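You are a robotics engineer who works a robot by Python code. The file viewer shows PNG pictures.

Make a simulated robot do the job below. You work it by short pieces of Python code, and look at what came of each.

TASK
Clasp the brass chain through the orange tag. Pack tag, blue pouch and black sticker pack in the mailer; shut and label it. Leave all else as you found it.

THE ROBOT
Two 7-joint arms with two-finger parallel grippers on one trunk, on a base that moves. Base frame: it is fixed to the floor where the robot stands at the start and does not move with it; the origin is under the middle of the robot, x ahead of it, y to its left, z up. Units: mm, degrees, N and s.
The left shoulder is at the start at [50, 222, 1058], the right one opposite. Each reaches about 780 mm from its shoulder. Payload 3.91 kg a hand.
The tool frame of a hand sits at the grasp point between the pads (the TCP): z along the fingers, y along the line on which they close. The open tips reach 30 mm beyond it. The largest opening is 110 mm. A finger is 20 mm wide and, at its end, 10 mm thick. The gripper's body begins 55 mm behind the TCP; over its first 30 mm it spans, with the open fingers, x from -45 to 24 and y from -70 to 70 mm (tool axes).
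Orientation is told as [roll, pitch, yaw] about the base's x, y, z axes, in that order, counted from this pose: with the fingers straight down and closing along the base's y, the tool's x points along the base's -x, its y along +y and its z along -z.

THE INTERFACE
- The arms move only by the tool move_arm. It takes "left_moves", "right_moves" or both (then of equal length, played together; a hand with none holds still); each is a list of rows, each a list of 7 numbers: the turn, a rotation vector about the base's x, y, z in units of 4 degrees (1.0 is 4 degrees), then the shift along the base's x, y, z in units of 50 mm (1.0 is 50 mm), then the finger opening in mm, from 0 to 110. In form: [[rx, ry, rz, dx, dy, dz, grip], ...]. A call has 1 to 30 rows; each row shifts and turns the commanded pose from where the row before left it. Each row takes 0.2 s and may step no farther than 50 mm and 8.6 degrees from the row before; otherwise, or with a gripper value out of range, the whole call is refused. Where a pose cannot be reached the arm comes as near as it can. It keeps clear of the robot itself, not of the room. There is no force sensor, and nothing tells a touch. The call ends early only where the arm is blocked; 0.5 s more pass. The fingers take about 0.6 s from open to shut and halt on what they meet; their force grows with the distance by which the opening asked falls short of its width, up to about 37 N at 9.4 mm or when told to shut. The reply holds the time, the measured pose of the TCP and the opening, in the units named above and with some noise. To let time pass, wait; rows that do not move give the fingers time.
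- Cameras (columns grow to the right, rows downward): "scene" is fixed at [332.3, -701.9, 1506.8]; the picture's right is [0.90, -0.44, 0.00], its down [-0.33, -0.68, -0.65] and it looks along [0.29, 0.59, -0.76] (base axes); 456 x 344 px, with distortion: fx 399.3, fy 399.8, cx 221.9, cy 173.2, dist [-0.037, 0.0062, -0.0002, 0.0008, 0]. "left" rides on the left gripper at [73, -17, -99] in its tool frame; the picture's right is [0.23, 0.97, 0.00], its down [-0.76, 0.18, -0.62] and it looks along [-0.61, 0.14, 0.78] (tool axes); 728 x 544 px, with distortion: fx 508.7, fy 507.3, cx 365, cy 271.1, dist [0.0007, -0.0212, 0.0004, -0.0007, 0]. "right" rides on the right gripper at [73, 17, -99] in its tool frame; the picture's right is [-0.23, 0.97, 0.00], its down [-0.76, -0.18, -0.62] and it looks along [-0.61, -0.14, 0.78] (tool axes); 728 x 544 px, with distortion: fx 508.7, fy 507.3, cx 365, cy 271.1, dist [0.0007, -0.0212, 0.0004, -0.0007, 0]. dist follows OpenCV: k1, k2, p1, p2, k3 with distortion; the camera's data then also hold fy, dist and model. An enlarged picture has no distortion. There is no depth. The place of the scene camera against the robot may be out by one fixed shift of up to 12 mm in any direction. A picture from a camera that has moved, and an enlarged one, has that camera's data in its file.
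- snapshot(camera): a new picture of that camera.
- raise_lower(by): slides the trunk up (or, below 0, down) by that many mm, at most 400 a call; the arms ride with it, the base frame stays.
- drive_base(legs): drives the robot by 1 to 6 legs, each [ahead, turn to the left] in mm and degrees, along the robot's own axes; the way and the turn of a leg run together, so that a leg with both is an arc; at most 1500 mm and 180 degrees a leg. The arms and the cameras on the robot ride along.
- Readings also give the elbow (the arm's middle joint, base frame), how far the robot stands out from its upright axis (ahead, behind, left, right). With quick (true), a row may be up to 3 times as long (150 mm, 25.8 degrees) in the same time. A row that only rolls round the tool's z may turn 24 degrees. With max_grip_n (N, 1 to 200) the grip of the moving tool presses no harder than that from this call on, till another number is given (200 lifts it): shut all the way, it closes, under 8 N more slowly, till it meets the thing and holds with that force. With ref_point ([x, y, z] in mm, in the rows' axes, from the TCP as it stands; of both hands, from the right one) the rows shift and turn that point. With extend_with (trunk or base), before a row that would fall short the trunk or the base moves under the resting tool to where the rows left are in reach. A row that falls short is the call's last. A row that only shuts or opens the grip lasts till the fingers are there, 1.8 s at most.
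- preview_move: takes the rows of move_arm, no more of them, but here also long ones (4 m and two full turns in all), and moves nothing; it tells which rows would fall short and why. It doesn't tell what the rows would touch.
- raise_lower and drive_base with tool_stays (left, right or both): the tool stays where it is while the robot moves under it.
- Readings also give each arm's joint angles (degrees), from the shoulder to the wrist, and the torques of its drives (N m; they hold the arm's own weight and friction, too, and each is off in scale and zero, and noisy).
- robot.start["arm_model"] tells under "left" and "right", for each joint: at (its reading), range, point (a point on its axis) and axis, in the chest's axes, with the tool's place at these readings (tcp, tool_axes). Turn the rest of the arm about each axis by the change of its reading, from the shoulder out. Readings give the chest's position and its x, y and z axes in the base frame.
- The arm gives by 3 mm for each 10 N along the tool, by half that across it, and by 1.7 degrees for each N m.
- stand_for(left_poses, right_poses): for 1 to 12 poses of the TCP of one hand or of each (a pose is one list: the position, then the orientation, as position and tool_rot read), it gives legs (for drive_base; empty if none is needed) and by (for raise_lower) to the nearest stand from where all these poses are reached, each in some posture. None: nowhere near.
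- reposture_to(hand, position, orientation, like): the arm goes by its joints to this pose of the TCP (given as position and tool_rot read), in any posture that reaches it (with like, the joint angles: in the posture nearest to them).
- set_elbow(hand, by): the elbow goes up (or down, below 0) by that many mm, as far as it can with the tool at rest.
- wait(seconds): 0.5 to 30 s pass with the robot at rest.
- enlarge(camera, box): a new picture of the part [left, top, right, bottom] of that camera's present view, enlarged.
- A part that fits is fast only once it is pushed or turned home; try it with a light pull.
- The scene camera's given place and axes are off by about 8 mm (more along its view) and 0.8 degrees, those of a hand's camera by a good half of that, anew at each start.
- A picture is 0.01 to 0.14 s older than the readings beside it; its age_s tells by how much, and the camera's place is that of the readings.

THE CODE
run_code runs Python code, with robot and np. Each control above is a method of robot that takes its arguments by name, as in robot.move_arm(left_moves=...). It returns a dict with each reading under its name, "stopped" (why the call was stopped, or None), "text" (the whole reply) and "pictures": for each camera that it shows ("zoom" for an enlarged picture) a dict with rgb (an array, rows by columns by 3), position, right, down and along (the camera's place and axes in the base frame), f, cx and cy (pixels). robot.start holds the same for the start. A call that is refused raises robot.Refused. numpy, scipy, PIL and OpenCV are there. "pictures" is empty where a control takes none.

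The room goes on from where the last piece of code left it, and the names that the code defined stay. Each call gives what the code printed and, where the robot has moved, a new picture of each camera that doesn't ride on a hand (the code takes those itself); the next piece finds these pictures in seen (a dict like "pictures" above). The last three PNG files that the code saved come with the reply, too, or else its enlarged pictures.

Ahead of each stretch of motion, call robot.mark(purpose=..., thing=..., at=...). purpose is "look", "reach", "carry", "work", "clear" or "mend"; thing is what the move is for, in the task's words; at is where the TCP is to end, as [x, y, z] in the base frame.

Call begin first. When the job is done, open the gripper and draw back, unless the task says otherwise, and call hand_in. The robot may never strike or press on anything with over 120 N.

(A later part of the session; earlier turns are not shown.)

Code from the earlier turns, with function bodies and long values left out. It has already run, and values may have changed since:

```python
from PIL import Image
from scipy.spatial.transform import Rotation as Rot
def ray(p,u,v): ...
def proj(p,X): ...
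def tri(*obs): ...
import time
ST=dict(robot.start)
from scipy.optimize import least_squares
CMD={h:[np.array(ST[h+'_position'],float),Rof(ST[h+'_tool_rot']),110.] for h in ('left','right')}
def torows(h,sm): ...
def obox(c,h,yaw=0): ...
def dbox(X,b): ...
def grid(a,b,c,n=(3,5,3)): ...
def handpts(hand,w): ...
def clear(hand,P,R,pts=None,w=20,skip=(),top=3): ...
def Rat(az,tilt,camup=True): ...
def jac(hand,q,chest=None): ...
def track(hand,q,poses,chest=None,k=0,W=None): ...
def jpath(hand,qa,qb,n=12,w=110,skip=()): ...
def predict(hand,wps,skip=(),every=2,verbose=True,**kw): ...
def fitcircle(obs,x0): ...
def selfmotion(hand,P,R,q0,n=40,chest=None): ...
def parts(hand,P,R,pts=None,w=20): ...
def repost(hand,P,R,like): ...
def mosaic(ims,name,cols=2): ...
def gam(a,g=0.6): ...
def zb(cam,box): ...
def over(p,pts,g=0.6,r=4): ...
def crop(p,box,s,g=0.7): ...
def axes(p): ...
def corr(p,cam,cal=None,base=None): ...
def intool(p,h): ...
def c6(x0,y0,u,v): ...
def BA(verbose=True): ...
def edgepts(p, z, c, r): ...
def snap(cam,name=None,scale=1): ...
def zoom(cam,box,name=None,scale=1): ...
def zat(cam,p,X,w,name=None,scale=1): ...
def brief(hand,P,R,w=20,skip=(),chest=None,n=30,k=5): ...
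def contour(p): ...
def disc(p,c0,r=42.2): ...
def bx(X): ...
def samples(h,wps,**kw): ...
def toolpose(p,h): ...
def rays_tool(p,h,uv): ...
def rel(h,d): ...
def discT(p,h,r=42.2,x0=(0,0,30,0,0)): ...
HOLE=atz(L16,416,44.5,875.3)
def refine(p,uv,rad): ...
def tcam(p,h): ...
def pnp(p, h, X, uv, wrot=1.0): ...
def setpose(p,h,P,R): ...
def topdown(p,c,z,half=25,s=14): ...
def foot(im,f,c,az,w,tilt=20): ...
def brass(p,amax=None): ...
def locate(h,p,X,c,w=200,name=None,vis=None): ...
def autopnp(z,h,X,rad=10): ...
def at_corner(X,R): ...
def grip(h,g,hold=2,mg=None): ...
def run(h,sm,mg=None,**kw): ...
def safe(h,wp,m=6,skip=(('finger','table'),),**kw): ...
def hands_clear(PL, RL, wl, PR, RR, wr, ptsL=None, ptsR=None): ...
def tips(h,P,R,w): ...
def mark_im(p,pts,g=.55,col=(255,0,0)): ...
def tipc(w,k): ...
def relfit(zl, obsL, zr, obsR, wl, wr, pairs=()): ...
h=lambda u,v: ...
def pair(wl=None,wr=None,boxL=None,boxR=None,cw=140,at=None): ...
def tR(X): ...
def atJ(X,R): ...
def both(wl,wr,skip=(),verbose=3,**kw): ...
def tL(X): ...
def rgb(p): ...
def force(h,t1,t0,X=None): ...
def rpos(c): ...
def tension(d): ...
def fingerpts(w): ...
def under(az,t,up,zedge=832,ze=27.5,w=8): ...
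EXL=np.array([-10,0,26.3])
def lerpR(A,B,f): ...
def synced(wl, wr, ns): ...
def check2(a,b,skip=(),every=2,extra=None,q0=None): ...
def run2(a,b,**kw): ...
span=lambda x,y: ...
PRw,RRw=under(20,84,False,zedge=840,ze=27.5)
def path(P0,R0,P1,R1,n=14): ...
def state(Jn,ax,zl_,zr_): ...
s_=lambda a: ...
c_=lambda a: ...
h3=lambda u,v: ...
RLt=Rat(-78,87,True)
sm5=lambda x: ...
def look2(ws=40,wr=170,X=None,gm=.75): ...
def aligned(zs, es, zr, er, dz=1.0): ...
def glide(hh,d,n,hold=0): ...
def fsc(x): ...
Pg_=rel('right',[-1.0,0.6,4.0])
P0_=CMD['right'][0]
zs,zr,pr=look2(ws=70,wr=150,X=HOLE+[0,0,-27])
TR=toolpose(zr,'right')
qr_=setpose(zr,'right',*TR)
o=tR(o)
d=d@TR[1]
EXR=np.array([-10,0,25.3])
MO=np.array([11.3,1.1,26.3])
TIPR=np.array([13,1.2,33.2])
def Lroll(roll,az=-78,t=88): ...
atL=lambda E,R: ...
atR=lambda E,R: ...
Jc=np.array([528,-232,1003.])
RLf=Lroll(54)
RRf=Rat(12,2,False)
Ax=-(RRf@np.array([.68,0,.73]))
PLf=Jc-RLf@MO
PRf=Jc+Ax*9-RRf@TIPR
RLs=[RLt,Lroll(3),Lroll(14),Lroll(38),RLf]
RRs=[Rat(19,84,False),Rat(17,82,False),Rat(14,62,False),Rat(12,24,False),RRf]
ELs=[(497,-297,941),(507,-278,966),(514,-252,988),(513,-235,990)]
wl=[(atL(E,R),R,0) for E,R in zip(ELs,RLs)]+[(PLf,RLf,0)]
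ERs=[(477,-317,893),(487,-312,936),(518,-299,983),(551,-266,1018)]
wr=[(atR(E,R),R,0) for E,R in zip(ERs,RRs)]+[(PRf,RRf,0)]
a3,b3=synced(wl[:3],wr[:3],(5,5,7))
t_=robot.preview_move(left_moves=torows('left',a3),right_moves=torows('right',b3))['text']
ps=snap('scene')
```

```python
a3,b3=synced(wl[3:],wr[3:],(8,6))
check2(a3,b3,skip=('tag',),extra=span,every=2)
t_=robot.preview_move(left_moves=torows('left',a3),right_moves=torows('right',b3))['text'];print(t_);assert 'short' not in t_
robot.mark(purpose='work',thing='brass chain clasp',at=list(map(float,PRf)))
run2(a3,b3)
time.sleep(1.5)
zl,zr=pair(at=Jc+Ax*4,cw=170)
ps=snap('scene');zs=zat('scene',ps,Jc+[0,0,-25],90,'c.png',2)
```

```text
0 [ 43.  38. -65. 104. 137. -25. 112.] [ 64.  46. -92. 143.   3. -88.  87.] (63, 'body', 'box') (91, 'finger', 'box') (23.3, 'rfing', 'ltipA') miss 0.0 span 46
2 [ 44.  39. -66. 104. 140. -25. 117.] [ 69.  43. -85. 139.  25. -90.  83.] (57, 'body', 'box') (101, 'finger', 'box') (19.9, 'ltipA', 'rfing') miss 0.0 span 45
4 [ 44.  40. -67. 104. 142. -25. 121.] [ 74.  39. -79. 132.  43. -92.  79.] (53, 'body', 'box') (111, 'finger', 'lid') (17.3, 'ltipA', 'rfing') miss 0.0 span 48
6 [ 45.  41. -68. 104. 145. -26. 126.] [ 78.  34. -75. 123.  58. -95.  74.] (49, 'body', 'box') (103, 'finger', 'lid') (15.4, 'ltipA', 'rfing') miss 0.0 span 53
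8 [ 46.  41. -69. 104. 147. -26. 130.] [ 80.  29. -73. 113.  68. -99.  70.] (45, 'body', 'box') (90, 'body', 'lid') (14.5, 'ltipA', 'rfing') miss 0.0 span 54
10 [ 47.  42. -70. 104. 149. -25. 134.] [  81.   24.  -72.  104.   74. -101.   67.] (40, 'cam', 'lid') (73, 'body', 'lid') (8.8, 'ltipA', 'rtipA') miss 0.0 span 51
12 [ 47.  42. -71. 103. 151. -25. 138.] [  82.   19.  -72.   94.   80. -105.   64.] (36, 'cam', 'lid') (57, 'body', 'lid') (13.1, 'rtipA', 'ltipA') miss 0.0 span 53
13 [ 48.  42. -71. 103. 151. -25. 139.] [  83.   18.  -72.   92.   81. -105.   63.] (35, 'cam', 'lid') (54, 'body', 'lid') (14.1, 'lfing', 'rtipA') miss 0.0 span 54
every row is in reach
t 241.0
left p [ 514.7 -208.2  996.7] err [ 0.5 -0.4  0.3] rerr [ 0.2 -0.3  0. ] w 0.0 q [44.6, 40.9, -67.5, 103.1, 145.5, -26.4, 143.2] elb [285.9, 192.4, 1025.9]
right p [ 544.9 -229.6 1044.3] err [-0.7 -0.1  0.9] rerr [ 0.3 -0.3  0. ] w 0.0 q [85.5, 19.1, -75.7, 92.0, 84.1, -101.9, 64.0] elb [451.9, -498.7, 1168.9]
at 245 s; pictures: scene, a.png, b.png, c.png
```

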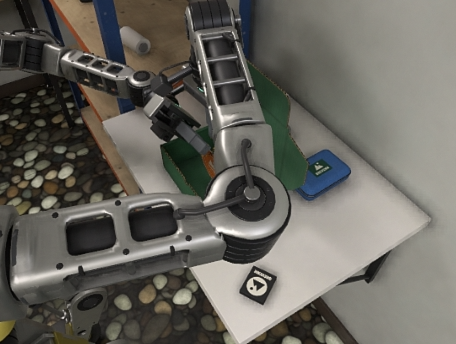

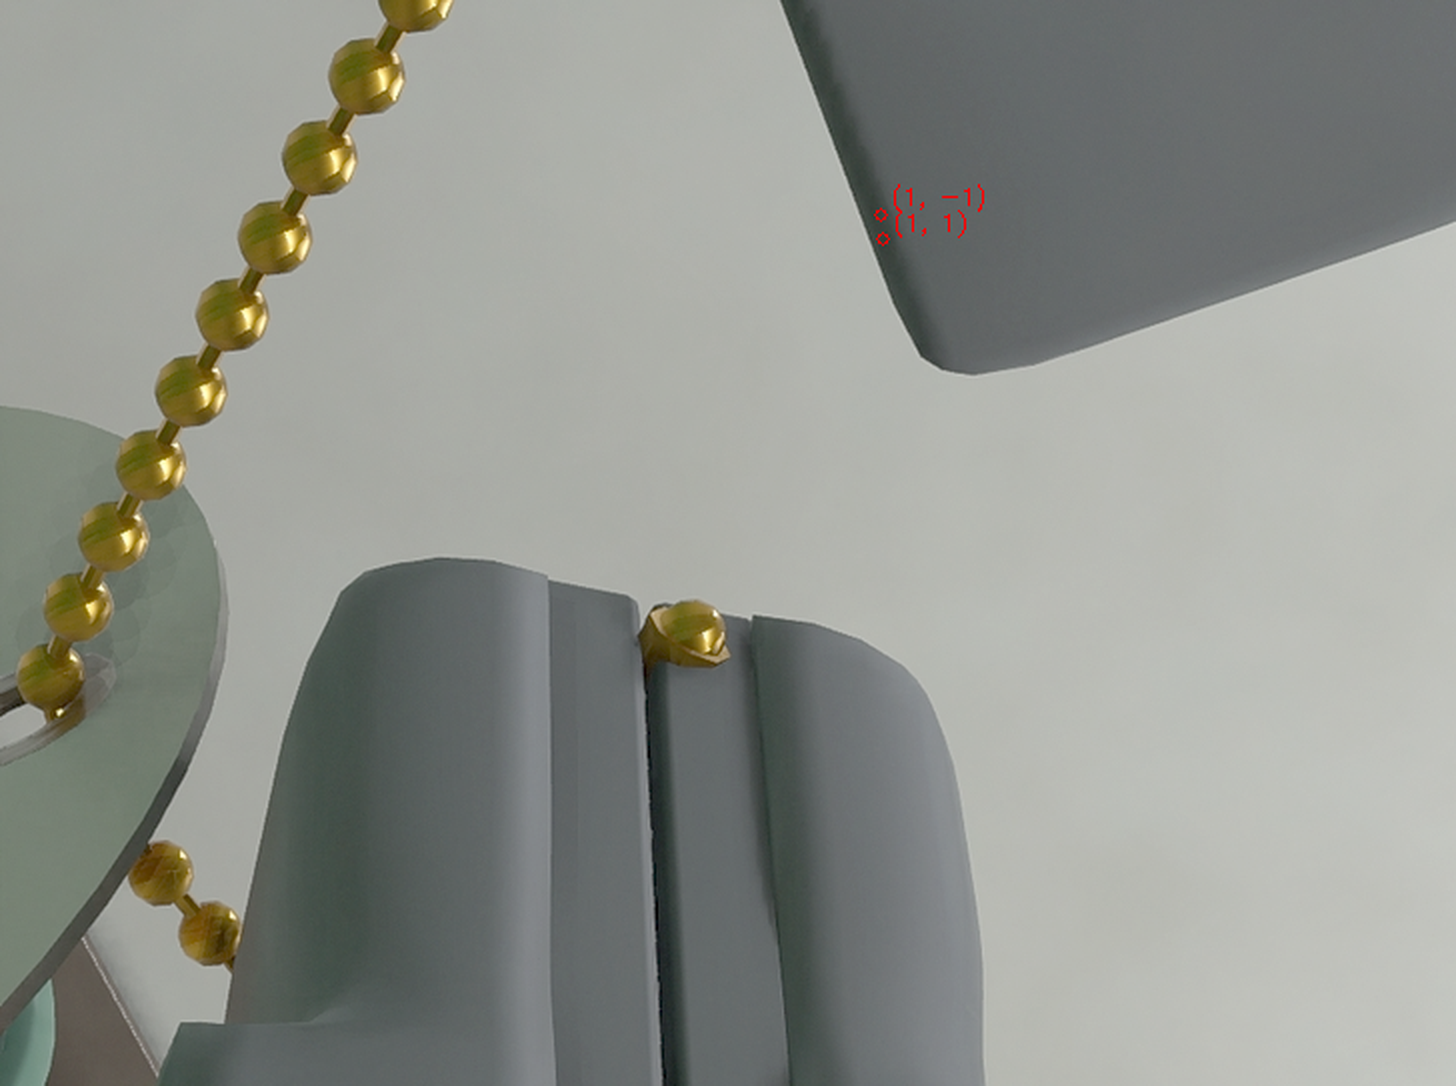

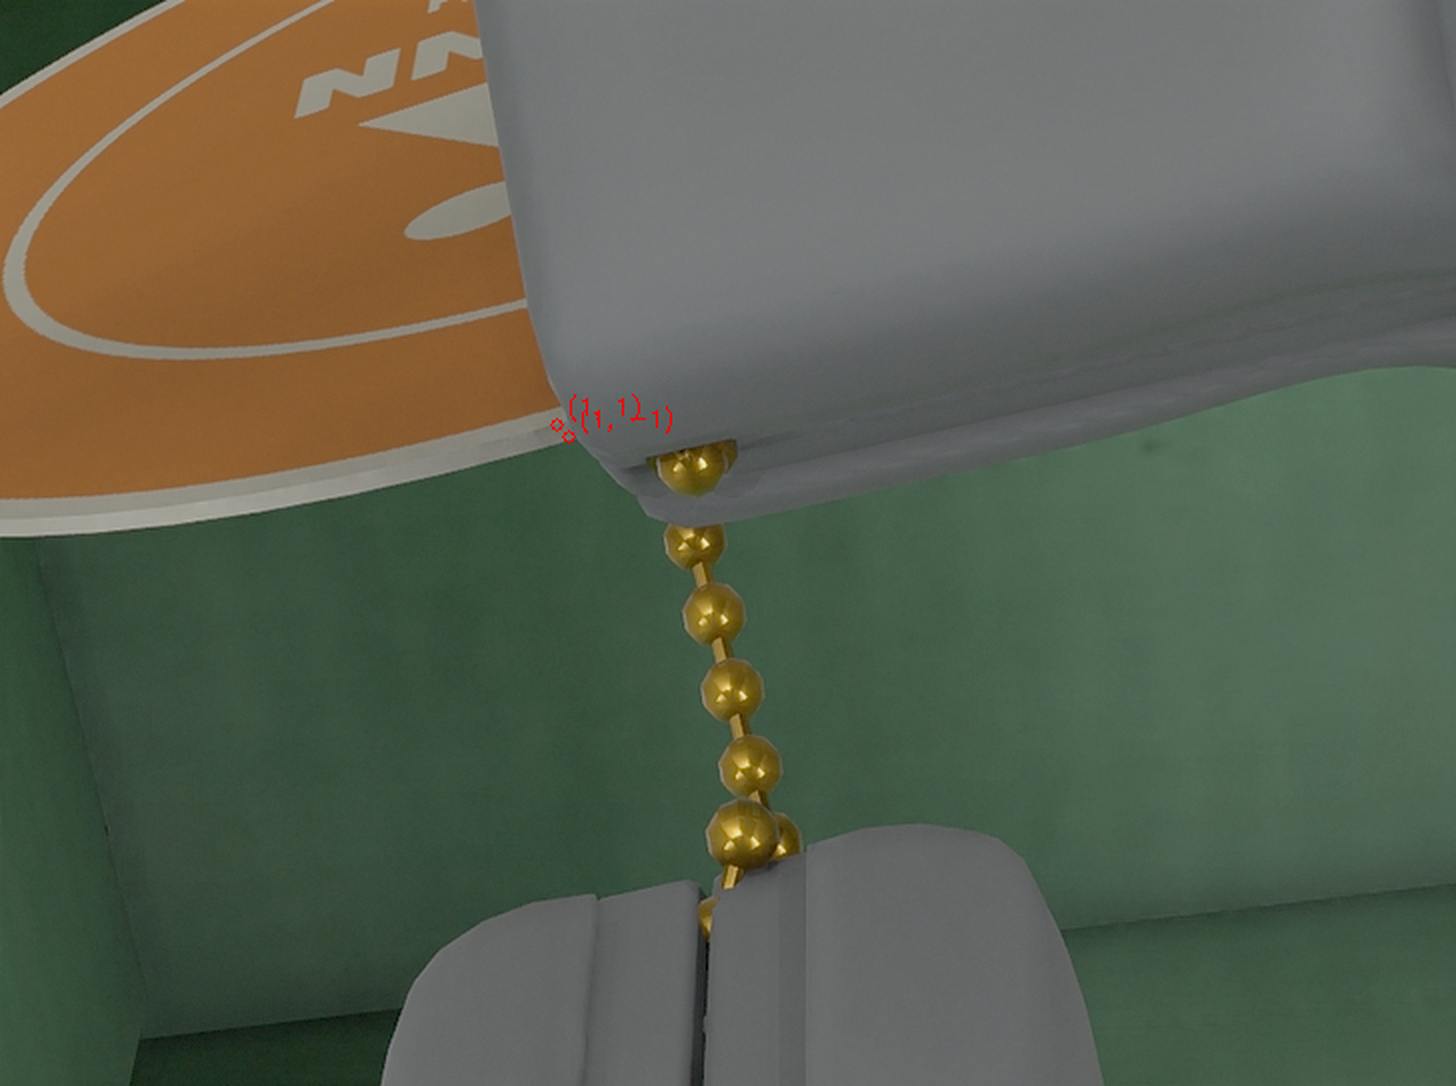

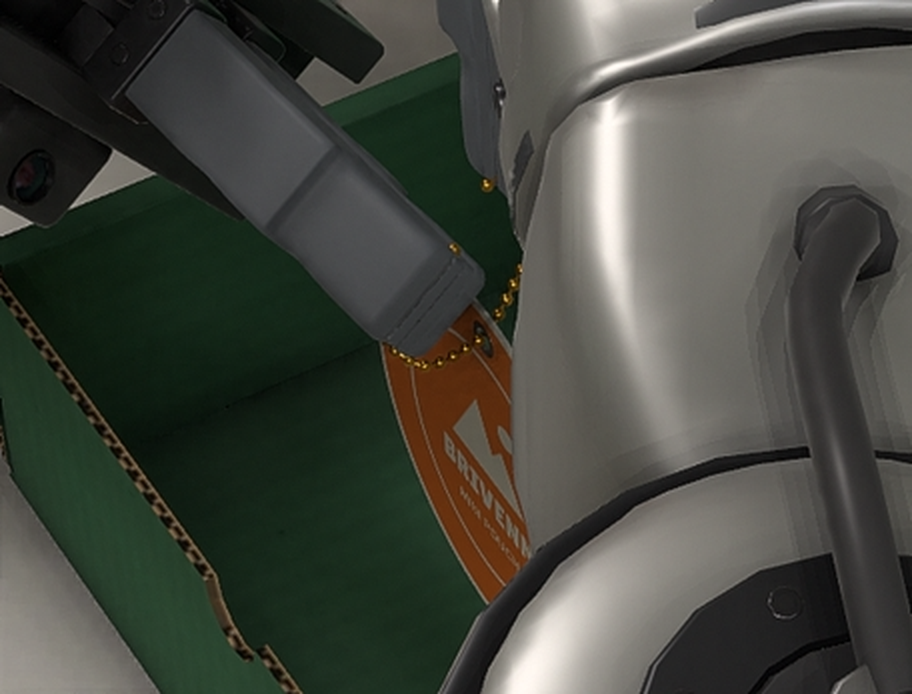

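```python
def three(X,cw=110,ws=30):
    zl=zat('left',snap('left'),X,cw);zr=zat('right',snap('right'),X,cw);zs=zat('scene',snap('scene'),X,ws)
    G=lambda a:np.uint8(255*(np.asarray(a)/255.)**.85)
    Image.fromarray(G(zl['rgb'])).resize((zl['rgb'].shape[1]*2,zl['rgb'].shape[0]*2),Image.LANCZOS).save('a.png')
    Image.fromarray(G(zr['rgb'])).resize((zr['rgb'].shape[1]*2,zr['rgb'].shape[0]*2),Image.LANCZOS).save('b.png')
    Image.fromarray(G(zs['rgb'])).resize((zs['rgb'].shape[1]*2,zs['rgb'].shape[0]*2),Image.LANCZOS).save('c.png')
    return zl,zr,zs
def solve3(zl,zr,zs,mL,mR,mS,bR,b34R,bS):
    TL=toolpose(zl,'left');TR=toolpose(zr,'right');ql=setpose(zl,'left',*TL);qr=setpose(zr,'right',*TR)
    o,d=ray(qr,*mR)
    # mouth and bead from the right and scene cameras; the scene camera may shift
    def f(x):
        z=dict(zs);z['position']=np.array(zs['position'])+x
        Xm,e1=tri((z,*mS),(qr,*mR));Xb,e2=tri((z,*bS),(qr,*bR))
        o4,d4=ray(qr,*b34R);o4=(o4-TR[0])@TR[1];d4=d4@TR[1];X4=o4+d4*(28.0-o4[2])/d4[2]
        return np.r_[e1[0]/.1,e2[0]/.1,(np.linalg.norm((Xb-TR[0])@TR[1]-X4)-3.15)/.4,x/4]
    s=least_squares(f,np.zeros(3));z=dict(zs);z['position']=np.array(zs['position'])+s.x
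    Xm,e1=tri((z,*mS),(qr,*mR));Xb,e2=tri((z,*bS),(qr,*bR))
    t=lambda X:(X-TR[0])@TR[1]
    o4,d4=ray(qr,*b34R);o4=t(o4);d4=d4@TR[1];X4=o4+d4*(28.0-o4[2])/d4[2]
    print('shift',s.x,e1,e2,'mouth(R)',t(Xm),'ball35(R)',t(Xb),'ball34(R)',X4,'mouth by hand cams (R)',t(tri((ql,*mL),(qr,*mR))[0]))
    return t(Xm),t(Xb),X4,TL,TR
m_,b35,b34,TL,TR=solve3(zl,zr,zs,h(692,632),h(692,462),h(454,248),h(742,836),h(712,925),h(487,185))
e_=(b35-b34)/np.linalg.norm(b35-b34);print('end dir',e_,'tip',b35+3.1*e_,'to mouth',m_-b35-3.1*e_)
ql=setpose(zl,'left',*TL);o,d=ray(ql,*h(692,632));o=tL(o);d=d@TL[1];print('mouth(L)',o+d*(26.3-o[2])/d[2])
sl_=TL[1]@np.array([.98,.2,0]);print('sleeve dir in R',sl_@TR[1],'angle',np.degrees(np.arccos(-(sl_@TR[1])@e_)))
```

```text
shift [ 0.7 -0.1  0.5] [0. 0.] [0. 0.] mouth(R) [19.5  1.9 39.1] ball35(R) [11.6  1.7 28.1] ball34(R) [ 8.9  0.  28. ] mouth by hand cams (R) [19.6  2.  39.8]
end dir [0.9 0.5 0. ] tip [14.2  3.3 28.2] to mouth [ 5.3 -1.4 10.9]
mouth(L) [10.8  1.2 26.3]
sleeve dir in R [-0.7 -0.  -0.7] angle 51.0897110383633
at 245 s; pictures: none, as the robot has not moved
```

```python
zl,zr,zs=three(Jc+Ax*6,cw=100,ws=24)
```

```text
at 248 s; pictures: a.png, b.png, c.png
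```

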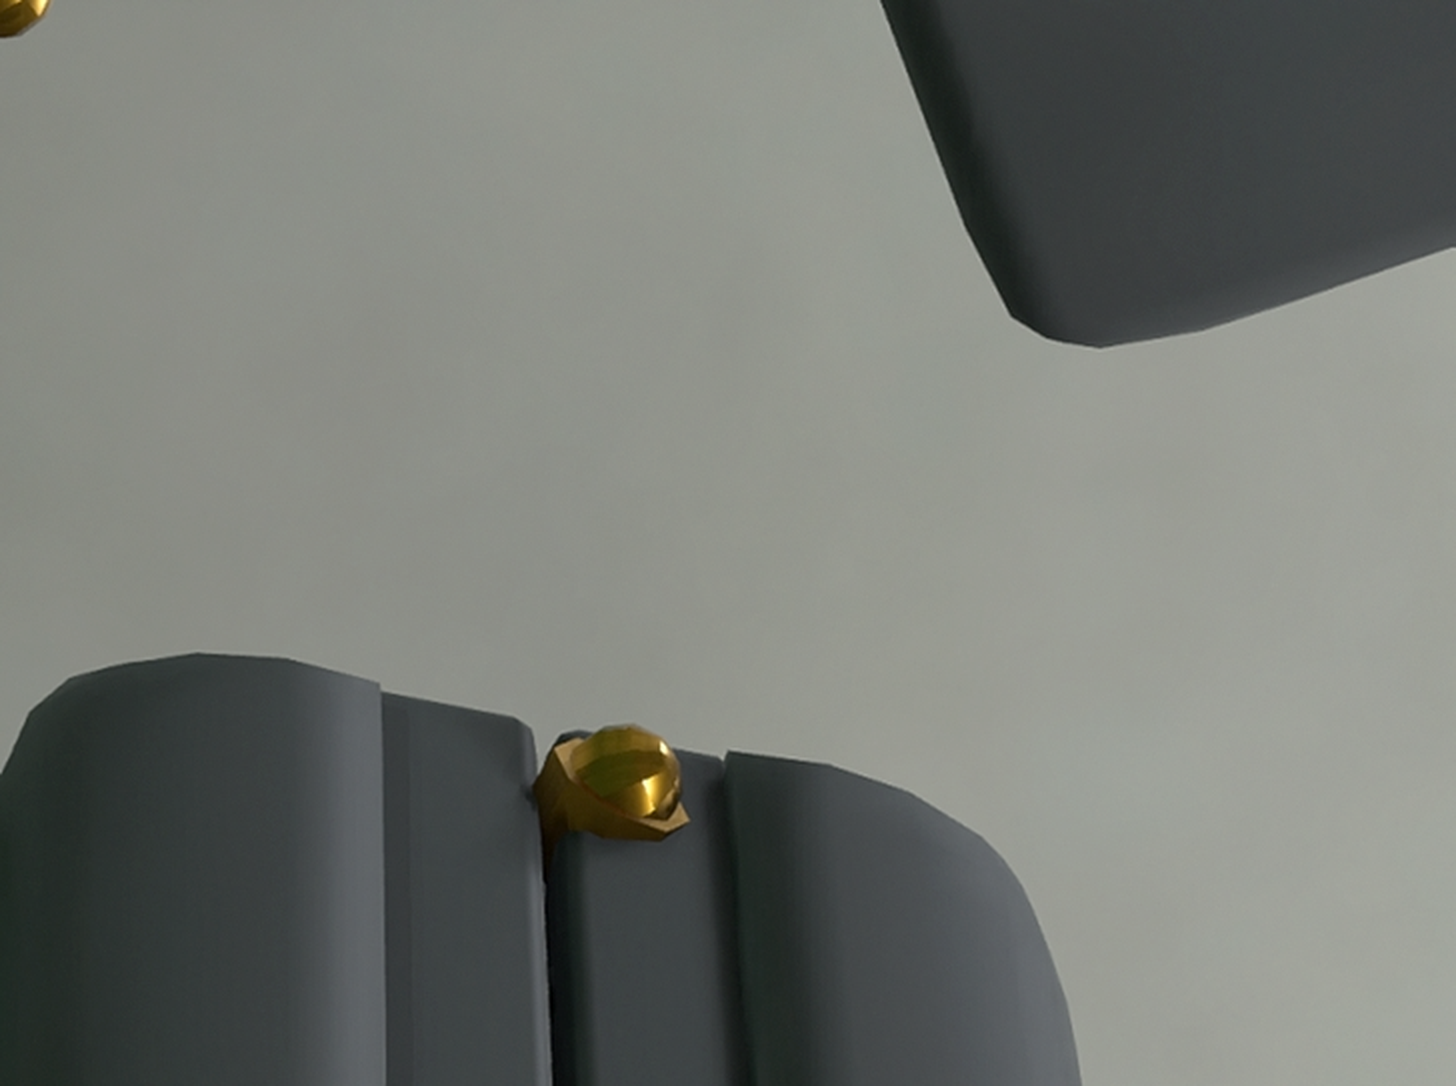

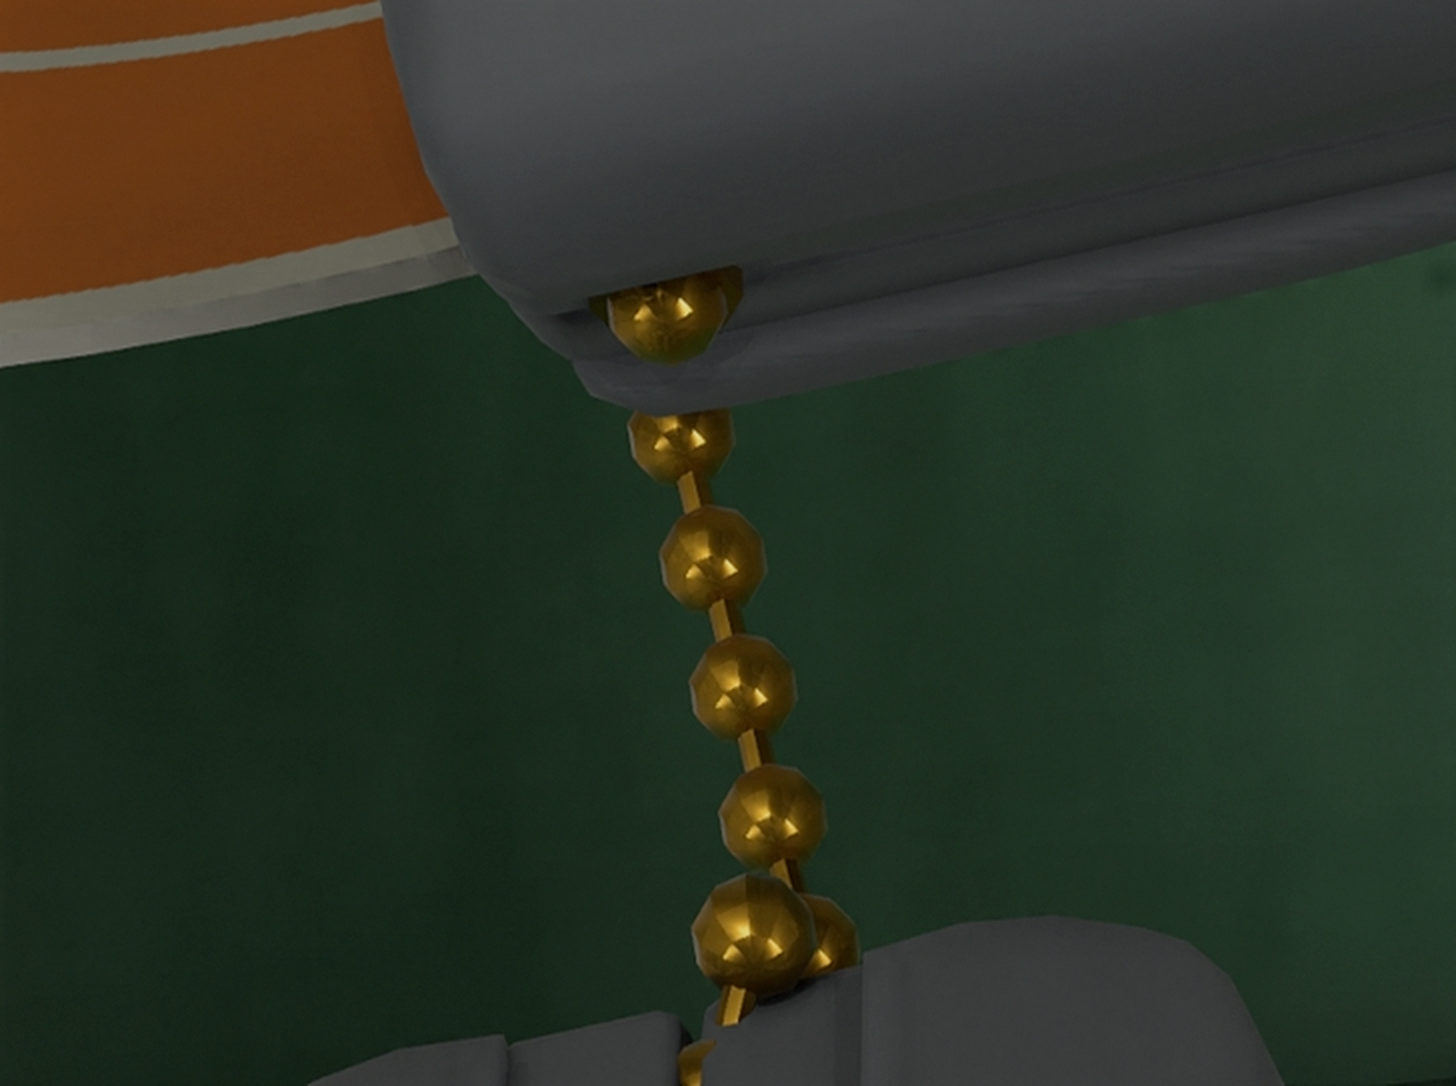

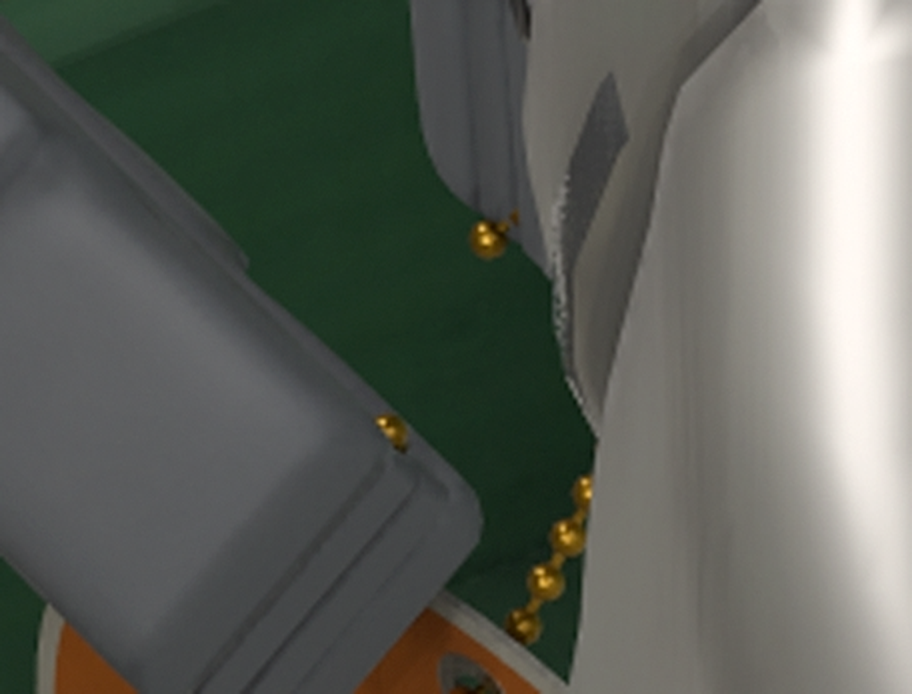

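```python
m_,b35,b34,TL,TR=solve3(zl,zr,zs,h(626,778),h(667,303),h(390,432),h(755,934),h(700,1092),h(488,240))
qr_=setpose(zr,'right',*TR)
n1=np.cross(ray(qr_,*h(755,934))[1],ray(qr_,*h(724,1024))[1]);n2=np.cross(ray(zs,*h(488,240))[1],ray(zs,*h(516,218))[1])
e_=np.cross(n1,n2);e_=e_/np.linalg.norm(e_)@TR[1];e_*=np.sign(e_[0]);print('e by stems',e_,'e by beads',(b35-b34)/np.linalg.norm(b35-b34))
ql=setpose(zl,'left',*TL);o,d=ray(ql,*h(626,778));o=tL(o);d=d@TL[1];print('mouth(L)',[o+d*(z_-o[2])/d[2] for z_ in(26,26.3,27)])
```

```text
shift [ 0.8 -0.   0.3] [0. 0.] [0. 0.] mouth(R) [19.3  1.8 39.7] ball35(R) [11.4  1.7 28.6] ball34(R) [ 8.8 -0.  28. ] mouth by hand cams (R) [19.6  2.  39.8]
e by stems [0.5 0.4 0.7] e by beads [0.8 0.5 0.2]
mouth(L) [array([11. ,  1.1, 26. ]), array([10.9,  1.2, 26.3]), array([10.5,  1.3, 27. ])]
at 248 s; pictures: none, as the robot has not moved
```

```python
e_=np.array([.58,.43,.69]);e_/=np.linalg.norm(e_);TIPR=b35+3.1*e_;mR_=np.array([19.4,1.9,39.7])
PRc,RRc=CMD['right'][:2];PLc,RLc=CMD['left'][:2]
Mw=PRc+RRc@mR_                      # the mouth, in the right hand's commanded frame
sw=RLc@np.array([.98,.2,0]);sw/=np.linalg.norm(sw)
ew=RRc@e_;axr=np.cross(ew,-sw);ang=np.degrees(np.arcsin(np.linalg.norm(axr)));axr/=np.linalg.norm(axr);print('off by',ang)
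offL=Mw-(PLc+RLc@np.array([10.9,1.2,26.3]));print('offset between the arms',offL)
for a_ in(0,10,17,25):
    Rn=Rot.from_rotvec(axr*np.radians(a_)).as_matrix()@RRc
    print(a_,hands_clear(PLc+offL,RLc,0,Mw-Rn@TIPR,Rn,0))
RRn=Rot.from_rotvec(axr*np.radians(16)).as_matrix()@RRc;PRn=Mw+sw*4.5-RRn@TIPR
tipw=PRc+RRc@TIPR
sm=[]
for f in(.2,.5,.8,1):
    Rn=lerpR(RRc,RRn,f);sm.append((tipw+(Mw+sw*4.5-tipw)*f-Rn@TIPR,Rn,0))
check2([tuple(CMD['left'])]*4,sm,skip=('tag',),extra=span,every=1)
robot.mark(purpose='work',thing='brass chain clasp',at=list(map(float,PRn)))
run('right',sm)
zl,zr,zs=three(Mw+sw*3,cw=110,ws=26)
```

```text
off by 24.40491754010302
offset between the arms [-0.   0.7  0.2]
0 [(3.8, 'rtipA', 'ltipA'), (3.8, 'rtipA', 'ltipB'), (3.9, 'ltipA', 'rtipA')]
10 [(2.4, 'rtipA', 'ltipA'), (2.4, 'rtipA', 'ltipB'), (3.1, 'ltipA', 'rtipA')]
17 [(1.3, 'rtipA', 'ltipB'), (1.6, 'rtipA', 'ltipA'), (2.6, 'ltipA', 'rtipA')]
25 [(-2.5, 'rbody', 'lbody'), (-0.5, 'lbody', 'rbody'), (0.2, 'rtipA', 'ltipB')]
0 [ 45.  41. -68. 103. 146. -26. 144.] [  86.   17.  -77.   90.   84. -103.   62.] (35, 'cam', 'lid') (52, 'body', 'lid') (12.5, 'rtipA', 'ltipA') miss 0.0 span 53
1 [ 45.  41. -68. 103. 146. -26. 144.] [  87.   15.  -79.   89.   84. -105.   59.] (35, 'cam', 'lid') (49, 'body', 'lid') (10.1, 'rtipA', 'ltipA') miss 0.0 span 51
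2 [ 45.  41. -68. 103. 146. -26. 144.] [  88.   13.  -80.   87.   83. -107.   56.] (35, 'cam', 'lid') (47, 'body', 'lid') (7.7, 'rtipA', 'ltipA') miss 0.0 span 49
3 [ 45.  41. -68. 103. 146. -26. 144.] [  89.   12.  -81.   86.   83. -108.   55.] (35, 'cam', 'lid') (45, 'body', 'lid') (6.1, 'rtipA', 'ltipA') miss 0.0 span 48
t 249.3
right p [ 542.7 -222.4 1038.3] err [0.2 0.2 1.6] rerr [ 0.2 -0.2 -0.1] w 0.0 q [95.6, 12.4, -90.2, 86.5, 90.4, -101.5, 55.0] elb [458.5, -463.9, 1215.9]
at 250 s; pictures: scene, a.png, b.png, c.png
```

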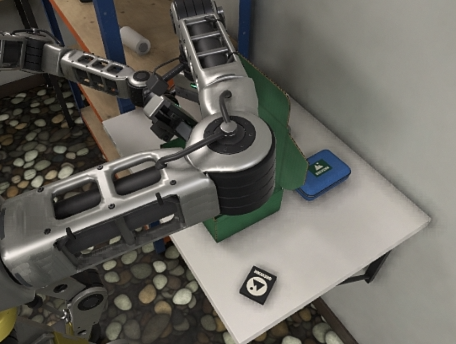

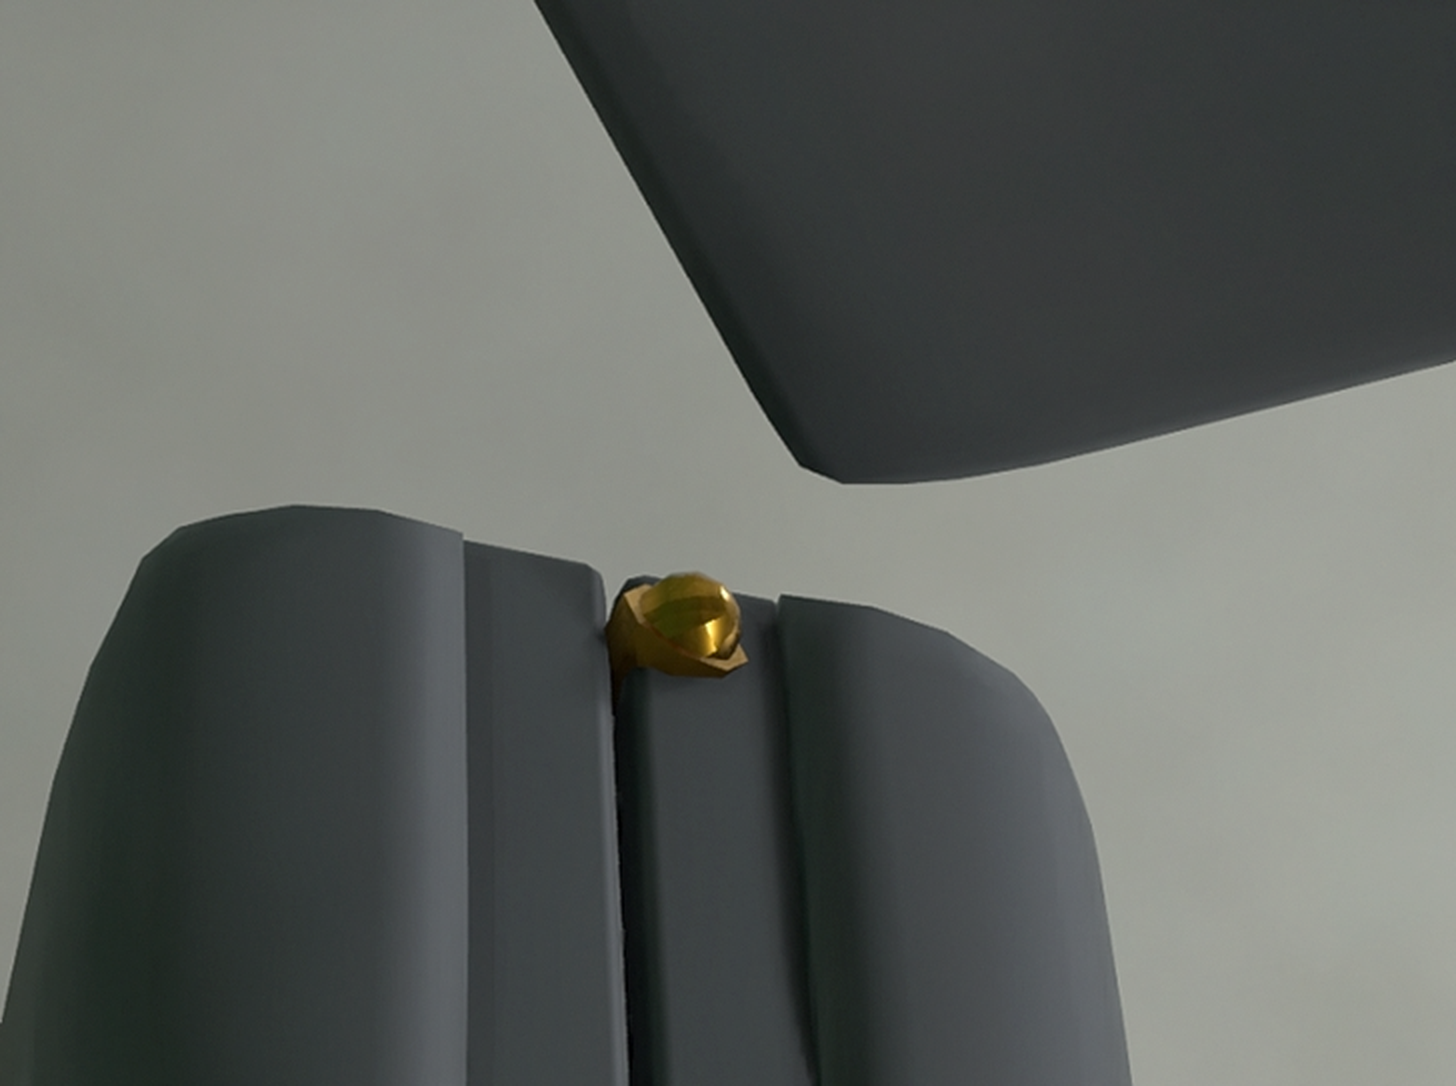

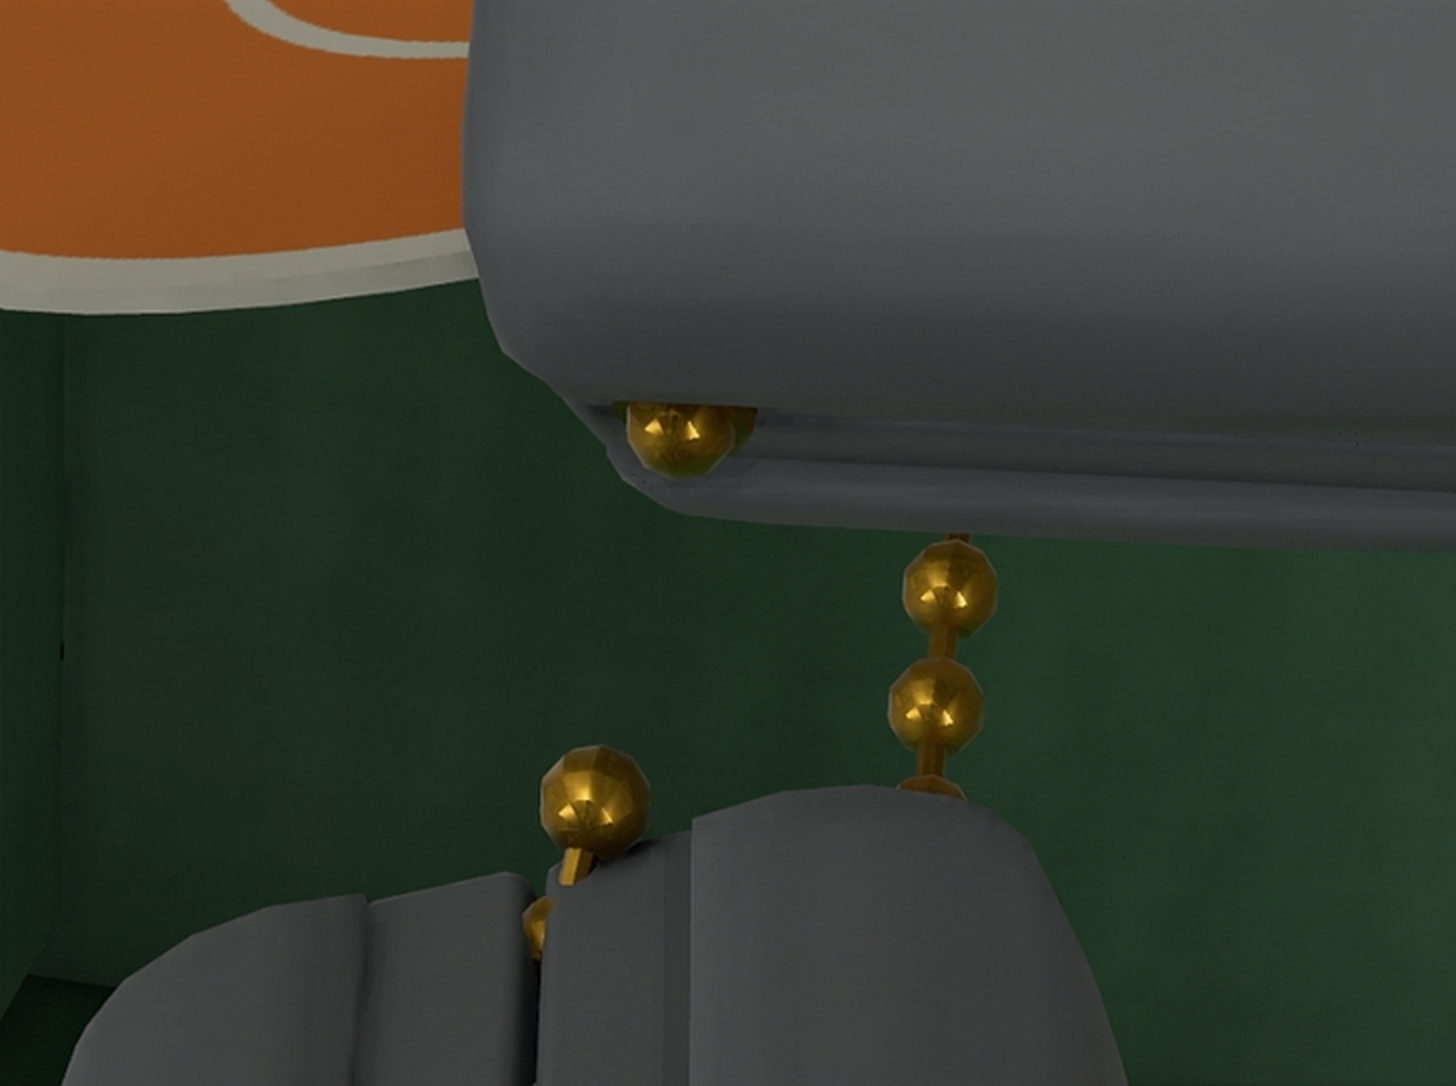

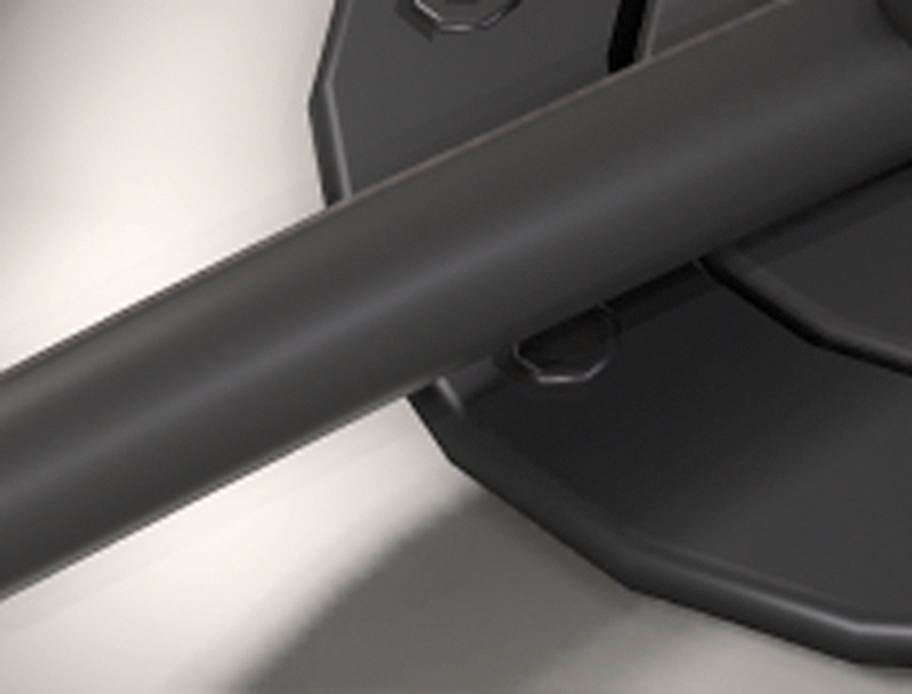

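```python
TR=toolpose(zr,'right');qr_=setpose(zr,'right',*TR)
pred=(Mw-CMD['right'][0])@RRn
o,d=ray(qr_,*h(680,425));o=tR(o);d=d@TR[1];mo=o+d*((pred-o)@d);print('mouth predicted',pred,'seen',mo,'tip',TIPR,'tip px',proj(qr_,TR[0]+TR[1]@TIPR)*2,'ball px',proj(qr_,TR[0]+TR[1]@b35)*2)
TLn=toolpose(zl,'left');print('by readings',tR(TLn[0]+TLn[1]@np.array([10.9,1.2,26.3])))
step=RRn@(mo-TIPR);print(step,np.linalg.norm(step))
Mw=CMD['right'][0]+RRn@mo
Pt=CMD['right'][0]+step
print(hands_clear(PLc+offL,RLc,0,Pt-sw*1.0,RRn,0))
TQ7=(ST['left_joint torques'],ST['right_joint torques'])
robot.mark(purpose='work',thing='brass chain clasp',at=list(map(float,Pt)))
P0_=CMD['right'][0];lat=step-sw*(step@sw)
run('right',[(P0_+lat+sw*(step@sw)*f,RRn,0) for f in(.2,.5,.8,1,1)])
print(force('left',ST['left_joint torques'],TQ7[0],Mw),force('right',ST['right_joint torques'],TQ7[1],Mw))
zl,zr=pair(at=Mw+sw*2,cw=110)
```

```text
mouth predicted [16.1  4.4 33.9] seen [16.5  4.7 34.1] tip [13.2  3.  30.7] tip px [637.  660.8] ball px [593.7 800.9]
by readings [17.1  4.6 34.1]
[-3.5 -0.4 -3.6] 5.035722040677108
[(-0.0, 'rtipA', 'ltipB'), (0.9, 'rtipA', 'ltipA'), (1.3, 'ltipA', 'rtipA')]
t 251.2
right p [ 538.  -223.2 1034.6] err [-0.9 -0.2  1.5] rerr [ 0.3 -0.2 -0.1] w 0.0 q [95.2, 12.7, -90.2, 87.6, 90.2, -101.3, 56.0] elb [458.0, -466.5, 1212.5]
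[-1.   2.7 -0.6] [-0.4  0.6 -0.2]
at 252 s; pictures: scene, a.png, b.png
```

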